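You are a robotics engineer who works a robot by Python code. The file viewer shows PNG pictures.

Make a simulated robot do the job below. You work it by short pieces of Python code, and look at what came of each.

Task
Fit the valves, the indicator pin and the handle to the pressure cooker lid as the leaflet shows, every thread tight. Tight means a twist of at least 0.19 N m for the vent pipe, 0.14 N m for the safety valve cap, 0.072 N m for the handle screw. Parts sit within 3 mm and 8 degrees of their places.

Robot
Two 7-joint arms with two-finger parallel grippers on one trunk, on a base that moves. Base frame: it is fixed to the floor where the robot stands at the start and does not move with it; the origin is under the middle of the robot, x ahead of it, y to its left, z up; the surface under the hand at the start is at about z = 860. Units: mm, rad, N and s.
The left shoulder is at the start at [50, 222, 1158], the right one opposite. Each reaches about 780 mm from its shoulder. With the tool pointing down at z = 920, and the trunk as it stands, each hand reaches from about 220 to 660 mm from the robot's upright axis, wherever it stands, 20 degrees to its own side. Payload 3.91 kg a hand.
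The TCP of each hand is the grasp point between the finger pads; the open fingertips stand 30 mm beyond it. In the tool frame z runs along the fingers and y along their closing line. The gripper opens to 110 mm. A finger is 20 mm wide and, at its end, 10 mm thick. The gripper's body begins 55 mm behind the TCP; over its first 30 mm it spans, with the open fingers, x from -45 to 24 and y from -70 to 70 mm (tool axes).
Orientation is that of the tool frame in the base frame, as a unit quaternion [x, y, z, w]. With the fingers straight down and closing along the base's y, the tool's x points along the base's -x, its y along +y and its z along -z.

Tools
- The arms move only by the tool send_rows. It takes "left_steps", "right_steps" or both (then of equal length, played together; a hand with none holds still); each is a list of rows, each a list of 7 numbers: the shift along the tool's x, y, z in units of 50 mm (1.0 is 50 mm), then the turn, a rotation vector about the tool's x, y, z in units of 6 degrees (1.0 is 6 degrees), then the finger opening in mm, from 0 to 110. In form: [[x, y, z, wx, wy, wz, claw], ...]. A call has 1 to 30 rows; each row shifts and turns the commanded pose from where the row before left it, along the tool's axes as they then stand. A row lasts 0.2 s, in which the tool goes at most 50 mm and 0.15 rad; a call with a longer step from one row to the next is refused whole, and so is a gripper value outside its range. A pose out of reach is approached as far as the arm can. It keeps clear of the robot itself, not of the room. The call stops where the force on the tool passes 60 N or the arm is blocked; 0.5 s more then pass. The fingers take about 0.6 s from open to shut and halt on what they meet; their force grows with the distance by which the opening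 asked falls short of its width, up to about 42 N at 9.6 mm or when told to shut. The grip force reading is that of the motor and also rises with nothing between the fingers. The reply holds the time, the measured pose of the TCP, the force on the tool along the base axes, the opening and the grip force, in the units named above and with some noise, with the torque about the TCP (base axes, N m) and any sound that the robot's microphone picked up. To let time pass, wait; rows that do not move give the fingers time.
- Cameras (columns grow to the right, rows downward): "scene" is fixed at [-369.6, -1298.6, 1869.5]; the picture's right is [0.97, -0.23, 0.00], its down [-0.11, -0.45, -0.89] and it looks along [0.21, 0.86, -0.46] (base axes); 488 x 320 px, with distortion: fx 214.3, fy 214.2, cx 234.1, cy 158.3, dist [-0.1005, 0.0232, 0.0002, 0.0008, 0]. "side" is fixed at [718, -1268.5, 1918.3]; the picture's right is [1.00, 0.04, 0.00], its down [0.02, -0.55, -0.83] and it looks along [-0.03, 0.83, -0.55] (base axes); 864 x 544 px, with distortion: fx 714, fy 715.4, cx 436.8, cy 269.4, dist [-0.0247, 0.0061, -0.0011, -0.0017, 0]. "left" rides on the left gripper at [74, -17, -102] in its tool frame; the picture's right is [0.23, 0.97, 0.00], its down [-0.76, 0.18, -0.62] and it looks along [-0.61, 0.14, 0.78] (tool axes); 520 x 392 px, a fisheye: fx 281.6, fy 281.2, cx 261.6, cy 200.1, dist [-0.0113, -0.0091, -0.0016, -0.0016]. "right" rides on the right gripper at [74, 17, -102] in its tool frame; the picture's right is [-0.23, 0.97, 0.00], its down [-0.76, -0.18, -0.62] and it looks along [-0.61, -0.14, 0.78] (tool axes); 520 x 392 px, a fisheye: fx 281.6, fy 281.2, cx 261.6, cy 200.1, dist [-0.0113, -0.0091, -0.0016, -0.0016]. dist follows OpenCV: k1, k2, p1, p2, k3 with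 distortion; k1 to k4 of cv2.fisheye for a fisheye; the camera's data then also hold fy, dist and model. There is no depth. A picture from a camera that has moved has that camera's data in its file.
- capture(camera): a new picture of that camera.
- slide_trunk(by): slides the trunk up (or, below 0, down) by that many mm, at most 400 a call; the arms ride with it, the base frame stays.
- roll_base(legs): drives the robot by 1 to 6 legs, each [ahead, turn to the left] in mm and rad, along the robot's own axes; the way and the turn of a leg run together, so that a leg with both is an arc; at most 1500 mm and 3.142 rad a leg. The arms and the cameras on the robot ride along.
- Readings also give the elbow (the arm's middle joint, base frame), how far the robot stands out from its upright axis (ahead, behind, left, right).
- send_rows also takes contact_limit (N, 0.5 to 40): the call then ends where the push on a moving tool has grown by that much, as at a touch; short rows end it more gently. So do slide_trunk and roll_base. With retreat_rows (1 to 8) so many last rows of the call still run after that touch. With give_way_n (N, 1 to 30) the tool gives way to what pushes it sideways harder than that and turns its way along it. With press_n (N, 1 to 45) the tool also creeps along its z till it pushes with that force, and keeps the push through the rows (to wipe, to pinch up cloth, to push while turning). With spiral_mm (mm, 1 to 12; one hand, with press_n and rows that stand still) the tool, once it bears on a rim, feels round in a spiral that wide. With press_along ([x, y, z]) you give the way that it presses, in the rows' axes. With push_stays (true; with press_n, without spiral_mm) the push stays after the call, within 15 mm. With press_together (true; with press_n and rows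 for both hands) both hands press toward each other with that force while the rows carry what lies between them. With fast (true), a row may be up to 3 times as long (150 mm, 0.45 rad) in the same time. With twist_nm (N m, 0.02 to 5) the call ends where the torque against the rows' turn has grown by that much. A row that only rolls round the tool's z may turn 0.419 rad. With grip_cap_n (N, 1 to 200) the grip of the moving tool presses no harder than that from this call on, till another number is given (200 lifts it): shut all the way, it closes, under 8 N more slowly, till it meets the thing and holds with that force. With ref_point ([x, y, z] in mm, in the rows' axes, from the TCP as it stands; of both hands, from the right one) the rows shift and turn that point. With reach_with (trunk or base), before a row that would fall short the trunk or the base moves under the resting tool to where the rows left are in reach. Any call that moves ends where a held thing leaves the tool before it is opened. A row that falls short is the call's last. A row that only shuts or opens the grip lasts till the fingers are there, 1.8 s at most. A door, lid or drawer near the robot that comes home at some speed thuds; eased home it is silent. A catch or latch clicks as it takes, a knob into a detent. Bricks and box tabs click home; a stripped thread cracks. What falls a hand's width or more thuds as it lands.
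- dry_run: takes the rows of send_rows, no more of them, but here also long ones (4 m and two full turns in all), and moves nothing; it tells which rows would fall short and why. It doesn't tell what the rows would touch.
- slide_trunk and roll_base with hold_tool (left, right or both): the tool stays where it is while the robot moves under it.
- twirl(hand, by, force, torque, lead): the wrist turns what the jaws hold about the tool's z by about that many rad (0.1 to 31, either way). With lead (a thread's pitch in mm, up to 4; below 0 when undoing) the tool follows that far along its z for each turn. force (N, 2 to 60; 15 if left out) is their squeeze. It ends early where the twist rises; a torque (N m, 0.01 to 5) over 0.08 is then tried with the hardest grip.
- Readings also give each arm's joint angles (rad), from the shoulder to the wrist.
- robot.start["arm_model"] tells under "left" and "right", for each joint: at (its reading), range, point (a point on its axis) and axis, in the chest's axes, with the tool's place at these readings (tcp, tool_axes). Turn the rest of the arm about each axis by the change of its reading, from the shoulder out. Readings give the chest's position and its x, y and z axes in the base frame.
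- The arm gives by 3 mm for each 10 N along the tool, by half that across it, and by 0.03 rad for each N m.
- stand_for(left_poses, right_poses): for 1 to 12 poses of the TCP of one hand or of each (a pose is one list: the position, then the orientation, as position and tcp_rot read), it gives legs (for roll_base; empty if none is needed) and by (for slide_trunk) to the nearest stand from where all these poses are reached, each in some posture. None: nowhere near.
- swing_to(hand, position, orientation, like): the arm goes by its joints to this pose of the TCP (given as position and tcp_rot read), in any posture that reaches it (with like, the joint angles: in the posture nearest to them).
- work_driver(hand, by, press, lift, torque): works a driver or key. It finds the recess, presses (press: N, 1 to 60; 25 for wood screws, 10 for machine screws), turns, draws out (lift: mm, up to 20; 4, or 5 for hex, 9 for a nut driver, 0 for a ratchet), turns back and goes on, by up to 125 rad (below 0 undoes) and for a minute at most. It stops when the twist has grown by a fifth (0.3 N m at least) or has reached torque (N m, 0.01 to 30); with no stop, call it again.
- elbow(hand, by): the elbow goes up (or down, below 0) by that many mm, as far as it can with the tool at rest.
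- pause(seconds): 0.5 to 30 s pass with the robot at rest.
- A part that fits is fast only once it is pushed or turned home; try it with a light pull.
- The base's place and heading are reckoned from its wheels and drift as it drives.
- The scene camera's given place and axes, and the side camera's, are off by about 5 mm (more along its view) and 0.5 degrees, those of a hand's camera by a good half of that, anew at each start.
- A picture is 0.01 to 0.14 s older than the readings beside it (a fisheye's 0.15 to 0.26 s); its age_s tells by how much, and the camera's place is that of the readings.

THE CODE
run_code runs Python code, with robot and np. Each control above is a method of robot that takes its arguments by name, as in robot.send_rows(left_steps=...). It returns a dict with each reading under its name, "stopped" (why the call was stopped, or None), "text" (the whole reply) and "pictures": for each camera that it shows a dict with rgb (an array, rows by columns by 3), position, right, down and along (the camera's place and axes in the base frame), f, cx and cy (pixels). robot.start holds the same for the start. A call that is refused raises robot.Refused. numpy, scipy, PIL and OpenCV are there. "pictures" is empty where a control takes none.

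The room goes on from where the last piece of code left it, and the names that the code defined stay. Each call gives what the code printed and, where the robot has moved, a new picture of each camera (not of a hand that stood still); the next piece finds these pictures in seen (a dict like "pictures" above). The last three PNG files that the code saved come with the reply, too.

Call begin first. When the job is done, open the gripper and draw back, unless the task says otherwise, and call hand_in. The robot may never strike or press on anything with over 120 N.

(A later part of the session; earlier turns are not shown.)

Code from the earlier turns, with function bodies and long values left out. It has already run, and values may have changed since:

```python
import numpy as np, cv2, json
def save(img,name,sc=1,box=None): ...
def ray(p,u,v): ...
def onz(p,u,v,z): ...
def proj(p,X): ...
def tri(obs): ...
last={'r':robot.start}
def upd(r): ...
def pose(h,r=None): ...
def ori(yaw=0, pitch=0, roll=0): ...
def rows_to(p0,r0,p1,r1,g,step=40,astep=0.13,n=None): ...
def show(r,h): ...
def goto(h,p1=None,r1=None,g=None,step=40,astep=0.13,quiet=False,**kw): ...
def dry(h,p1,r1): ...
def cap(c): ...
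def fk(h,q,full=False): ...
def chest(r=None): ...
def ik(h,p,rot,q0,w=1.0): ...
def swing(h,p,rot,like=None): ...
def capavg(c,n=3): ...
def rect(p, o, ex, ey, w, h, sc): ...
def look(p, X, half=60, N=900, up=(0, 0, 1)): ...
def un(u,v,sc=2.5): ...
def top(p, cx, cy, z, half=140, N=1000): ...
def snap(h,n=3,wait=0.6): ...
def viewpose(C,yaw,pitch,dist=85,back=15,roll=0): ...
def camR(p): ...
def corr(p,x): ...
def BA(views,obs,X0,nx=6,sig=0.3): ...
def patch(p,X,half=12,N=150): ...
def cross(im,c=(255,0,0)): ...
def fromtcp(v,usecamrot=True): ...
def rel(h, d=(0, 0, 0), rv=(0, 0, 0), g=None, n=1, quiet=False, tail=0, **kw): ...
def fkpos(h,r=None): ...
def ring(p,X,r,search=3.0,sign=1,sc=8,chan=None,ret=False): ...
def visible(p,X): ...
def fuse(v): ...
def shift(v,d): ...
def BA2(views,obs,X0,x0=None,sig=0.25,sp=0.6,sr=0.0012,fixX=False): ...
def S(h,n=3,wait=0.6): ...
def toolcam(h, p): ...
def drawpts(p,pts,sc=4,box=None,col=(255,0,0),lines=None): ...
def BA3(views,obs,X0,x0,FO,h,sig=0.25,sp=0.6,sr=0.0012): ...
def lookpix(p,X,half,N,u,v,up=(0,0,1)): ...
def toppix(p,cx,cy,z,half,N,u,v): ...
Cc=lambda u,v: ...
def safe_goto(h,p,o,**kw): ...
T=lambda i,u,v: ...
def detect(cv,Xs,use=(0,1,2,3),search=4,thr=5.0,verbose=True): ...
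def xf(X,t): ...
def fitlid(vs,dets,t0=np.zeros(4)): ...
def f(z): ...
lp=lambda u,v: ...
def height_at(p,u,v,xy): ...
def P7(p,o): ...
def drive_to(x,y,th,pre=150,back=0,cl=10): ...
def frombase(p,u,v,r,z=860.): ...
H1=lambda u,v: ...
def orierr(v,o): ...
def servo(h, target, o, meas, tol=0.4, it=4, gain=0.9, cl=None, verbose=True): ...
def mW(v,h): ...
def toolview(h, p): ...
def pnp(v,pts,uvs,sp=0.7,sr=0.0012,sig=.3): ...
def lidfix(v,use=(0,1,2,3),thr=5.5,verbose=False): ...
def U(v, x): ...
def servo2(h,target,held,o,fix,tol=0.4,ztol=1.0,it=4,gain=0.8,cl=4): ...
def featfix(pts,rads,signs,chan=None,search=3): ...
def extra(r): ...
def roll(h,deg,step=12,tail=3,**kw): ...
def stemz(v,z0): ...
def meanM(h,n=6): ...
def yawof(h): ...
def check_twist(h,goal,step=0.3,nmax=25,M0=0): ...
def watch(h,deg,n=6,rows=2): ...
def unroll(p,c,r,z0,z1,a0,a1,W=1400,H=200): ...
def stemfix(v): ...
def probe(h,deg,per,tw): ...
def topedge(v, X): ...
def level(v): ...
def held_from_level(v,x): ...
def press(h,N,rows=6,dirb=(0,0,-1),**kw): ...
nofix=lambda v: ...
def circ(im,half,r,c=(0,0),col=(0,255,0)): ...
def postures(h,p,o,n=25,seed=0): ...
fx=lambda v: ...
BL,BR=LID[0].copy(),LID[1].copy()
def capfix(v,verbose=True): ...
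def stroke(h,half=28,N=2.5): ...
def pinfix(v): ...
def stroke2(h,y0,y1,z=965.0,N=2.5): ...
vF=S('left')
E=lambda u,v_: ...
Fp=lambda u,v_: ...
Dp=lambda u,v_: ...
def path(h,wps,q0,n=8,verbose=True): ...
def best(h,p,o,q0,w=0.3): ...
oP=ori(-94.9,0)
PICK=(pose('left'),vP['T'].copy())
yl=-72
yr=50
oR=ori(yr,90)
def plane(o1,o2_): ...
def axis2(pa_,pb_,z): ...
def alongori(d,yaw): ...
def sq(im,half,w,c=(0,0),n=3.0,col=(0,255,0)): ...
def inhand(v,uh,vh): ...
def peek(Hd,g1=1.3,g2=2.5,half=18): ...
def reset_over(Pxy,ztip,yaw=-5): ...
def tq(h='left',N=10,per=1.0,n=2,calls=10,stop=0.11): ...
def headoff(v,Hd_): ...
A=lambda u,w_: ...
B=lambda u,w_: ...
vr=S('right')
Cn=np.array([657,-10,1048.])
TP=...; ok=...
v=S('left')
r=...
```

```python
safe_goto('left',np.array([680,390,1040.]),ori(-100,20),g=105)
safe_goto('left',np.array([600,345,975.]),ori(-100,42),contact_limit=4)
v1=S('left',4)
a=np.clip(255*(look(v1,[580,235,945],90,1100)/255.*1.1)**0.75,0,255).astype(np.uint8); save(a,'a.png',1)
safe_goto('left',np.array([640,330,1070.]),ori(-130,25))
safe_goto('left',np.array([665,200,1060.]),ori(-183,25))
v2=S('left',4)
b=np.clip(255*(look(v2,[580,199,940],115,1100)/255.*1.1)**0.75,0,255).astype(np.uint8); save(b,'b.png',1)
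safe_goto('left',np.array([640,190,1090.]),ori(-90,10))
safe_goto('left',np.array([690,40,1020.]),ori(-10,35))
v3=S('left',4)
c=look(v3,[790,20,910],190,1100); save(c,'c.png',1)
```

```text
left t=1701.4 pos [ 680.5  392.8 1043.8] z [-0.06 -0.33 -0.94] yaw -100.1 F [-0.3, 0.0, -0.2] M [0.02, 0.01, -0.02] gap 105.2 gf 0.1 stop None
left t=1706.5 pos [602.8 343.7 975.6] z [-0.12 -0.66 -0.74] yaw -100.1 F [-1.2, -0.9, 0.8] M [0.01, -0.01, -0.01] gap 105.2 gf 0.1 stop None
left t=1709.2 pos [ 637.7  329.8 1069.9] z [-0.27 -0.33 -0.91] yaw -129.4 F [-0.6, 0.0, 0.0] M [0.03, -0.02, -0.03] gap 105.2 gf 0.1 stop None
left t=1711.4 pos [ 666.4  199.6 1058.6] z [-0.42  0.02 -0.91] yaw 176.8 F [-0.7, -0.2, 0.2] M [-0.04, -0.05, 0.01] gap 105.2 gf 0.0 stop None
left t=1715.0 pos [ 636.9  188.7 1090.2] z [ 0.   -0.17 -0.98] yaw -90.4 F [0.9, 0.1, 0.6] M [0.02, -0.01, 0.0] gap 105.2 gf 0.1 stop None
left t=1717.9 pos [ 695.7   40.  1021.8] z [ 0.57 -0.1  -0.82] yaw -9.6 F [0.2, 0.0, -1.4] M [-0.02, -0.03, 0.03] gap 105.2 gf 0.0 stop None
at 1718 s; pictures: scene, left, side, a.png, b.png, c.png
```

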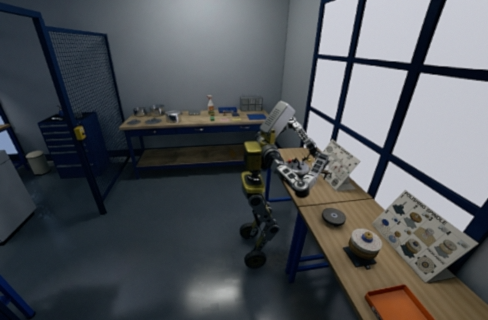

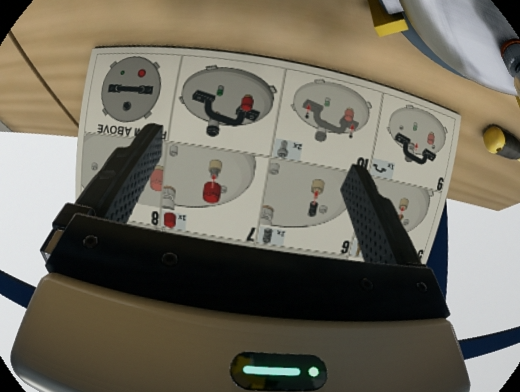

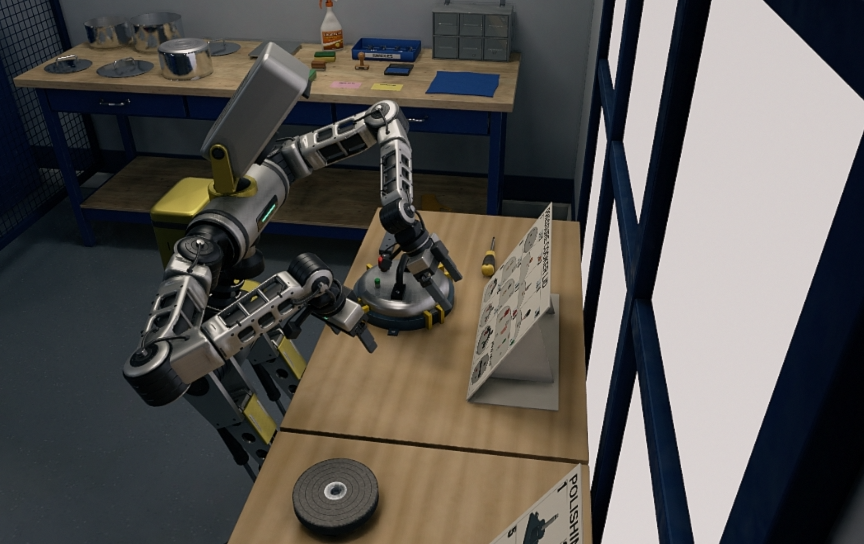

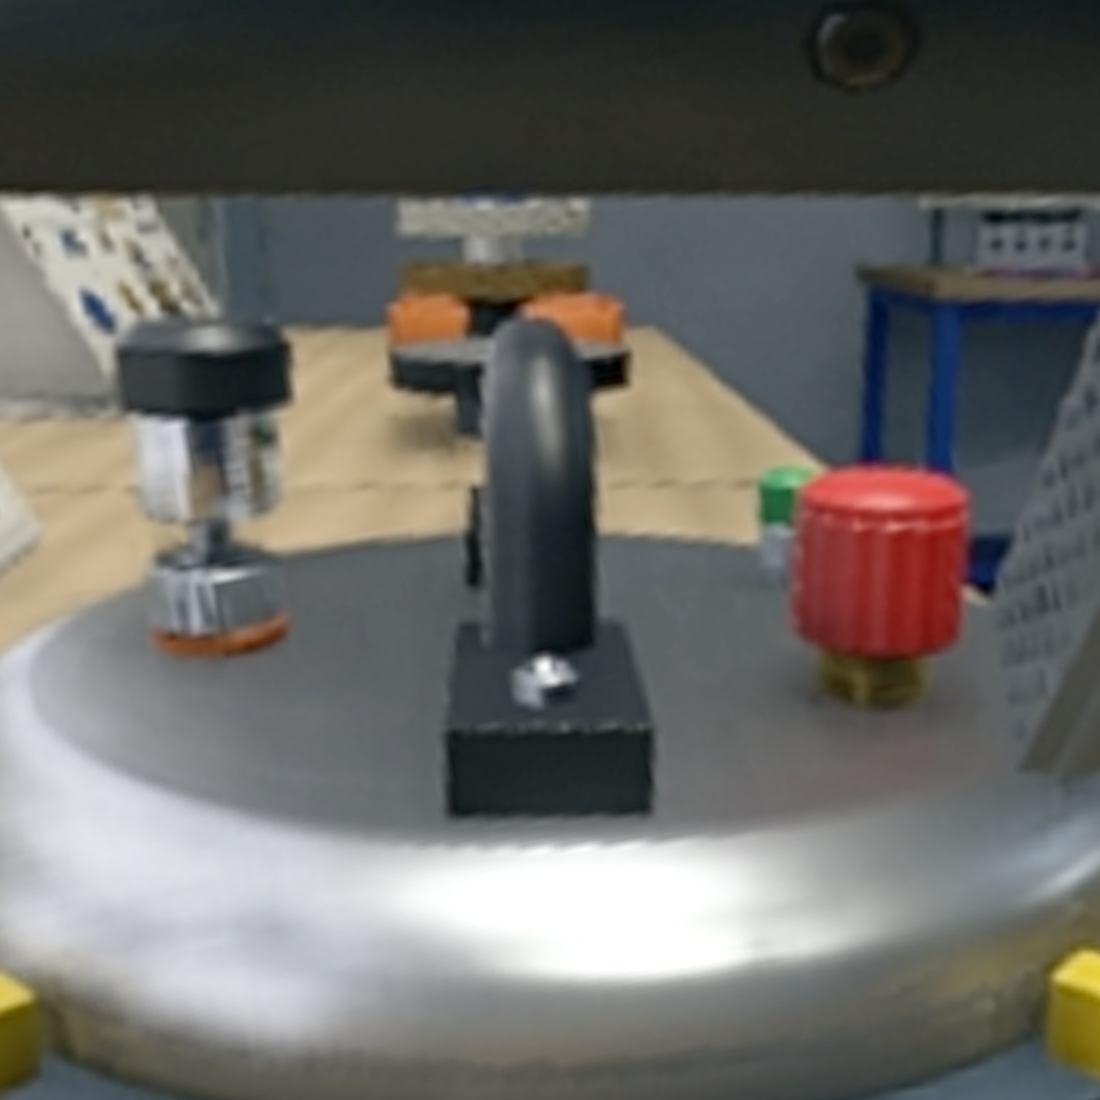

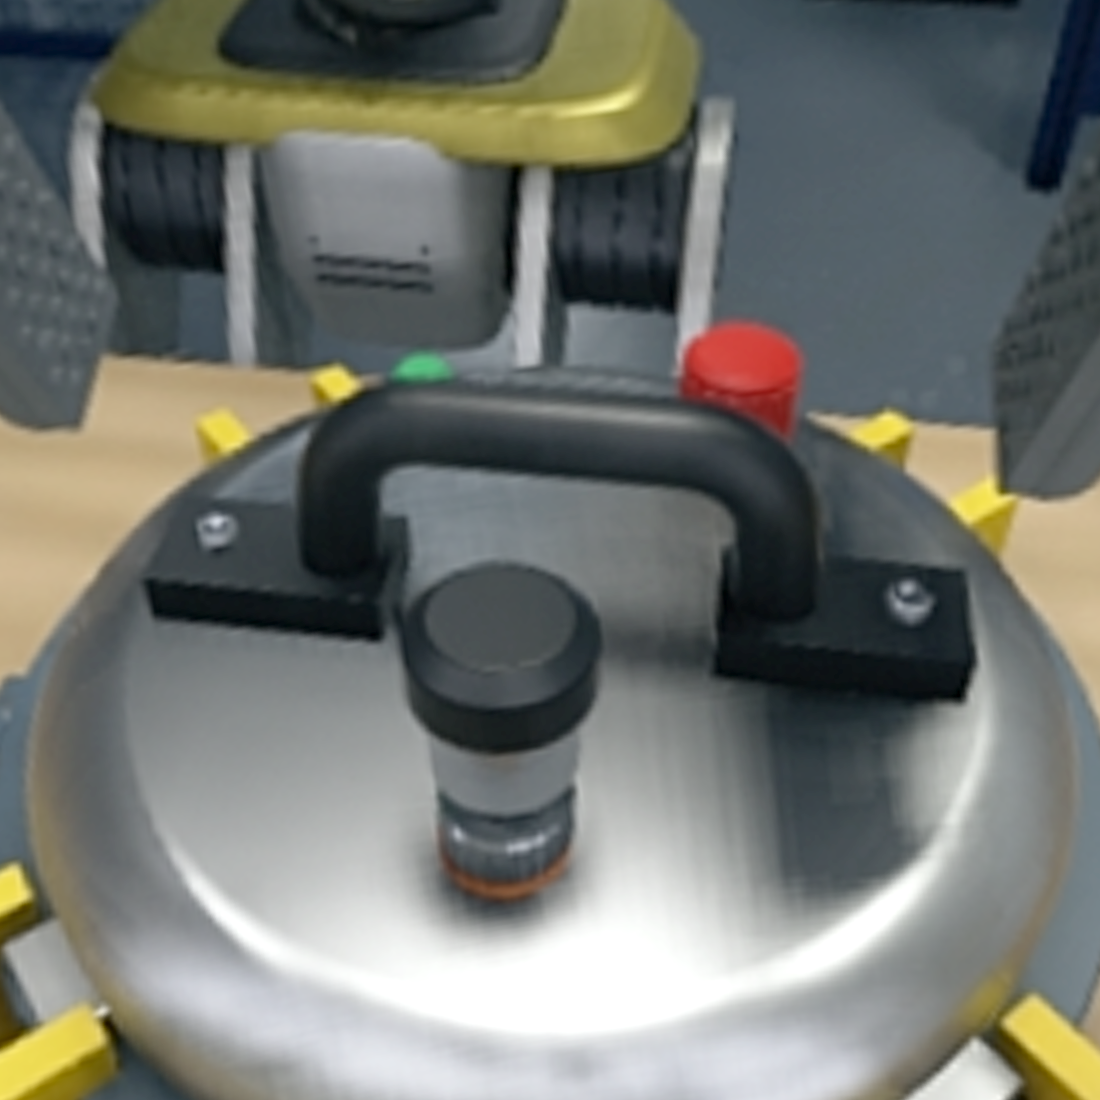

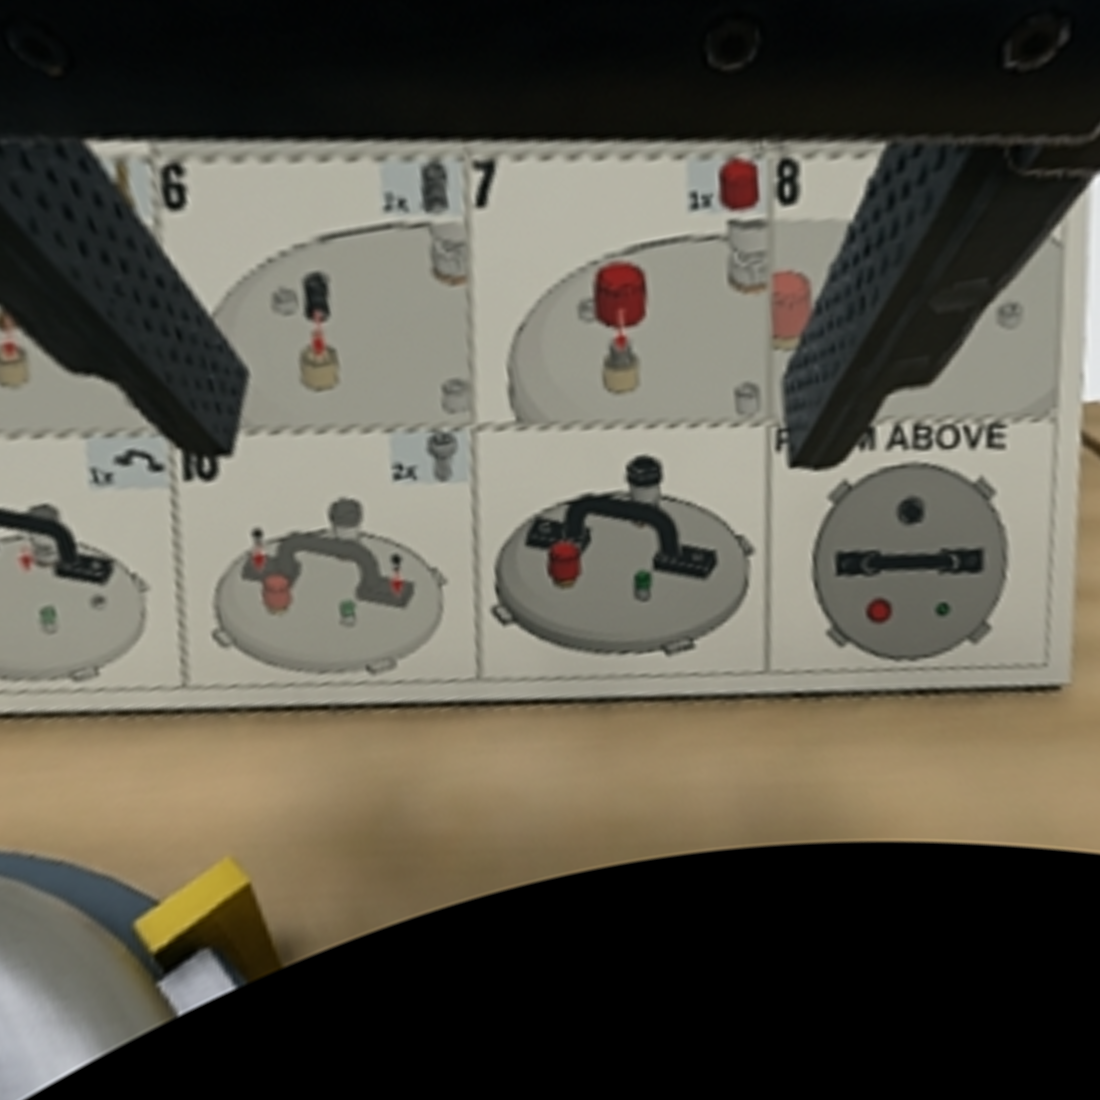

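```python
safe_goto('left',np.array([640,200,1110.]),ori(-20,15),g=110)
vZ=S('left',4)
safe_goto('left',np.array([540,460,1110.]),ori(-20,15))
safe_goto('right',np.array([500,-240,1090.]),ori(50,20),g=110)
def overlay(vv,X_,half,N,lines):
    im=np.clip(255*(look(vv,X_,half,N)/255.*1.1)**0.75,0,255).astype(np.uint8).copy()
    d=np.array(X_,float)-vv['position']; D=np.linalg.norm(d); d/=D; ex=np.cross(d,[0,0,1]); ex/=np.linalg.norm(ex); ey=np.cross(d,ex)
    for xy,z0,z1 in lines:
        for z in np.arange(z0,z1,3):
            w_=np.array([xy[0],xy[1],z])-vv['position']; w_=w_*D/(w_@d)
            cv2.circle(im,(int((w_@ex+half)*N/2/half),int((w_@ey+half)*N/2/half)),2,(0,255,255),-1)
    return im
ln=[((639.05,193.5),921,981),((527,239.2),921,958),((520.5,163.8),921,943),(BL,933,938),(BR,933,938)]
save(np.hstack([overlay(v1,[580,235,945],85,800,ln),overlay(v2,[580,199,940],105,800,ln)]),'a.png',1)
print(last['r']['text'])
```

```text
left t=1719.9 pos [ 636.3  198.7 1109.9] z [ 0.25 -0.09 -0.96] yaw -20.0 F [0.7, -0.5, -0.1] M [-0.04, -0.01, 0.01] gap 109.9 gf 0.1 stop None
left t=1722.4 pos [ 538.8  458.6 1110.8] z [ 0.24 -0.09 -0.97] yaw -20.0 F [0.3, -0.4, -0.9] M [0.0, -0.01, -0.02] gap 109.9 gf 0.0 stop None
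right t=1723.3 pos [ 497.7 -241.4 1089.6] z [ 0.22  0.26 -0.94] yaw 49.9 F [-0.3, 0.7, -0.5] M [-0.03, -0.02, 0.01] gap 110.1 gf 0.2 stop None
time: 1723.3
left_position: [538.9, 460.8, 1110.5]
left_tcp_rot: [0.172, 0.977, -0.024, 0.126]
left_force: [-0.9, 0.1, 0.2]
left_moment: [0.0, 0.02, 0.0]
left_finger_gap: 109.9
left_gripper_force: 0.0
left_joint angles: [2.409, 1.728, -1.831, 2.152, 1.737, -1.859, 0.239]
left_elbow: [281.9, 603.7, 1143.6]
right_position: [497.7, -241.4, 1089.6]
right_tcp_rot: [-0.415, 0.893, 0.073, 0.157]
right_force: [-0.3, 0.7, -0.5]
right_moment: [-0.03, -0.02, 0.01]
right_finger_gap: 110.1
right_gripper_force: 0.2
right_joint angles: [1.26, 1.478, -0.852, 2.189, 1.876, -1.58, -0.227]
right_elbow: [227.8, -436.2, 1166.4]
right joints allow a turn about the tool's z of: [3.142, -2.793]
trunk travel left (down, up): [-408.0, 74.0]
robot x, y, heading: [189.2, 90.2, -0.104]
stands out: [407.0, 293.0, 579.0, 582.0]
chest position: [190.2, 90.1, 1165.8]
chest axes: [[0.9941, -0.1086, 0.0001], [0.1086, 0.9941, 0.0], [-0.0001, 0.0, 1.0]]
stops so far: 1
at 1723 s; pictures: scene, right, left, side, a.png
```

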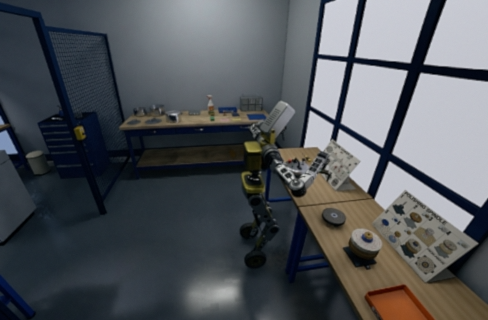

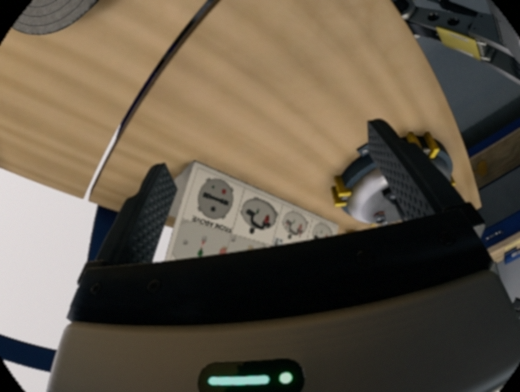

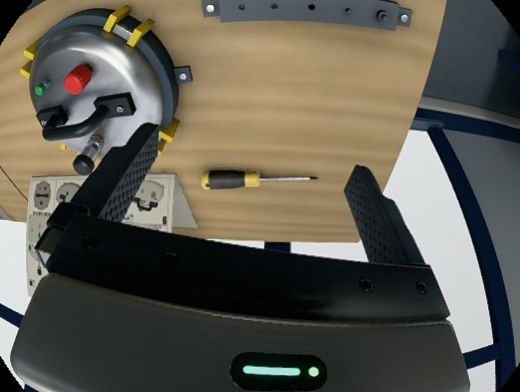

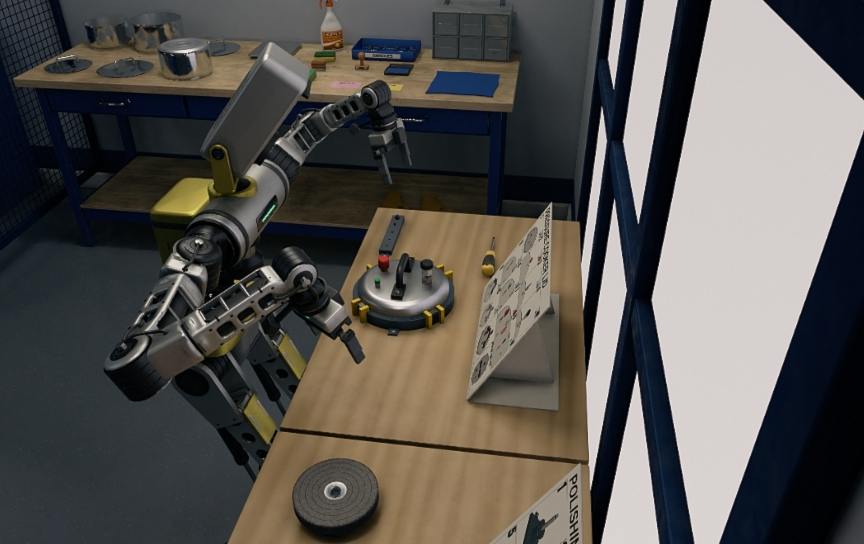

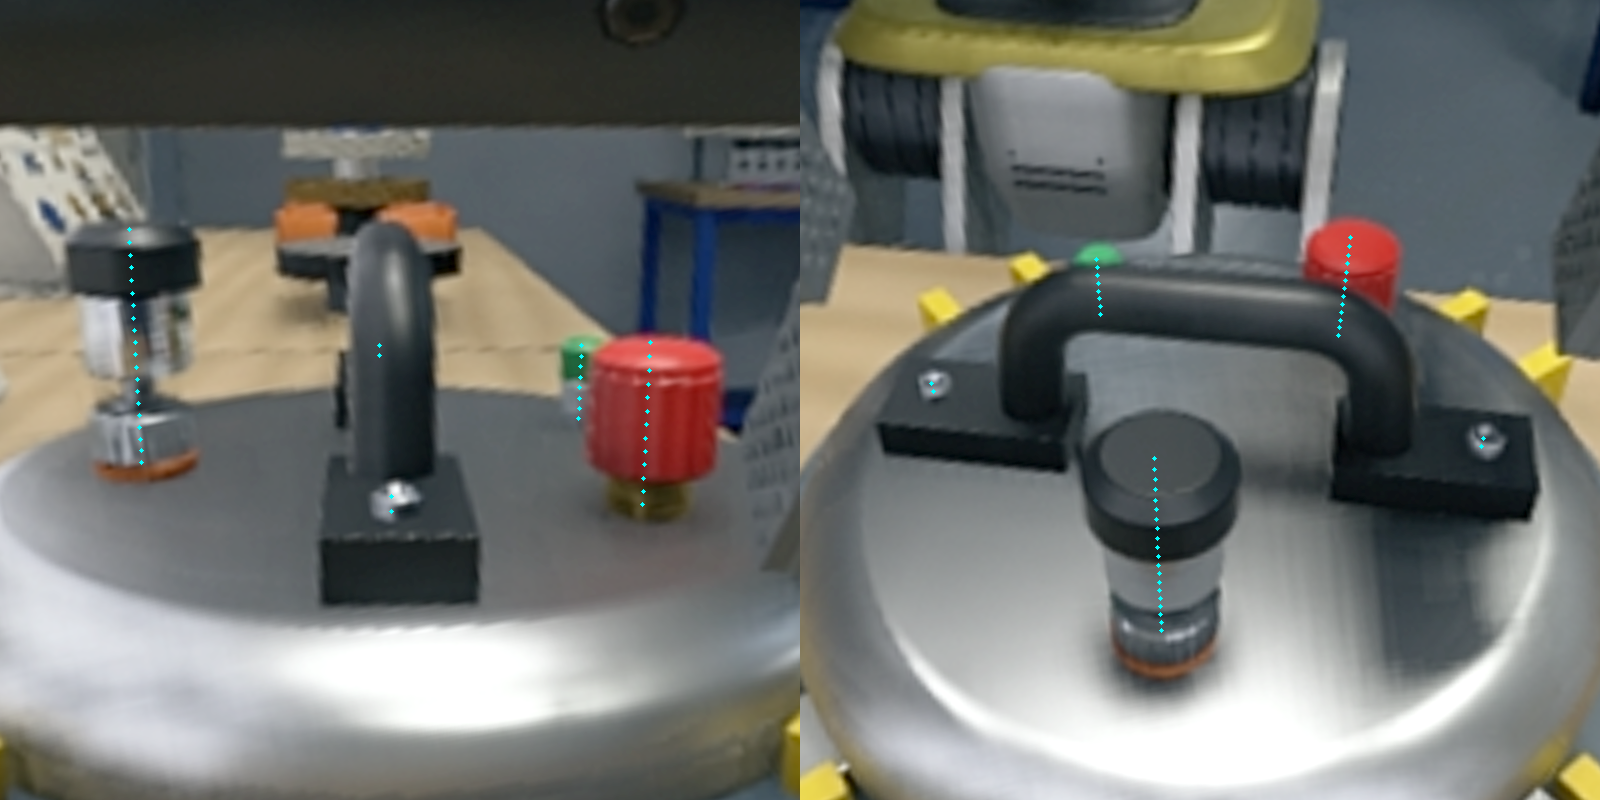

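Request:
hand_in()

```text
Handed in.
```

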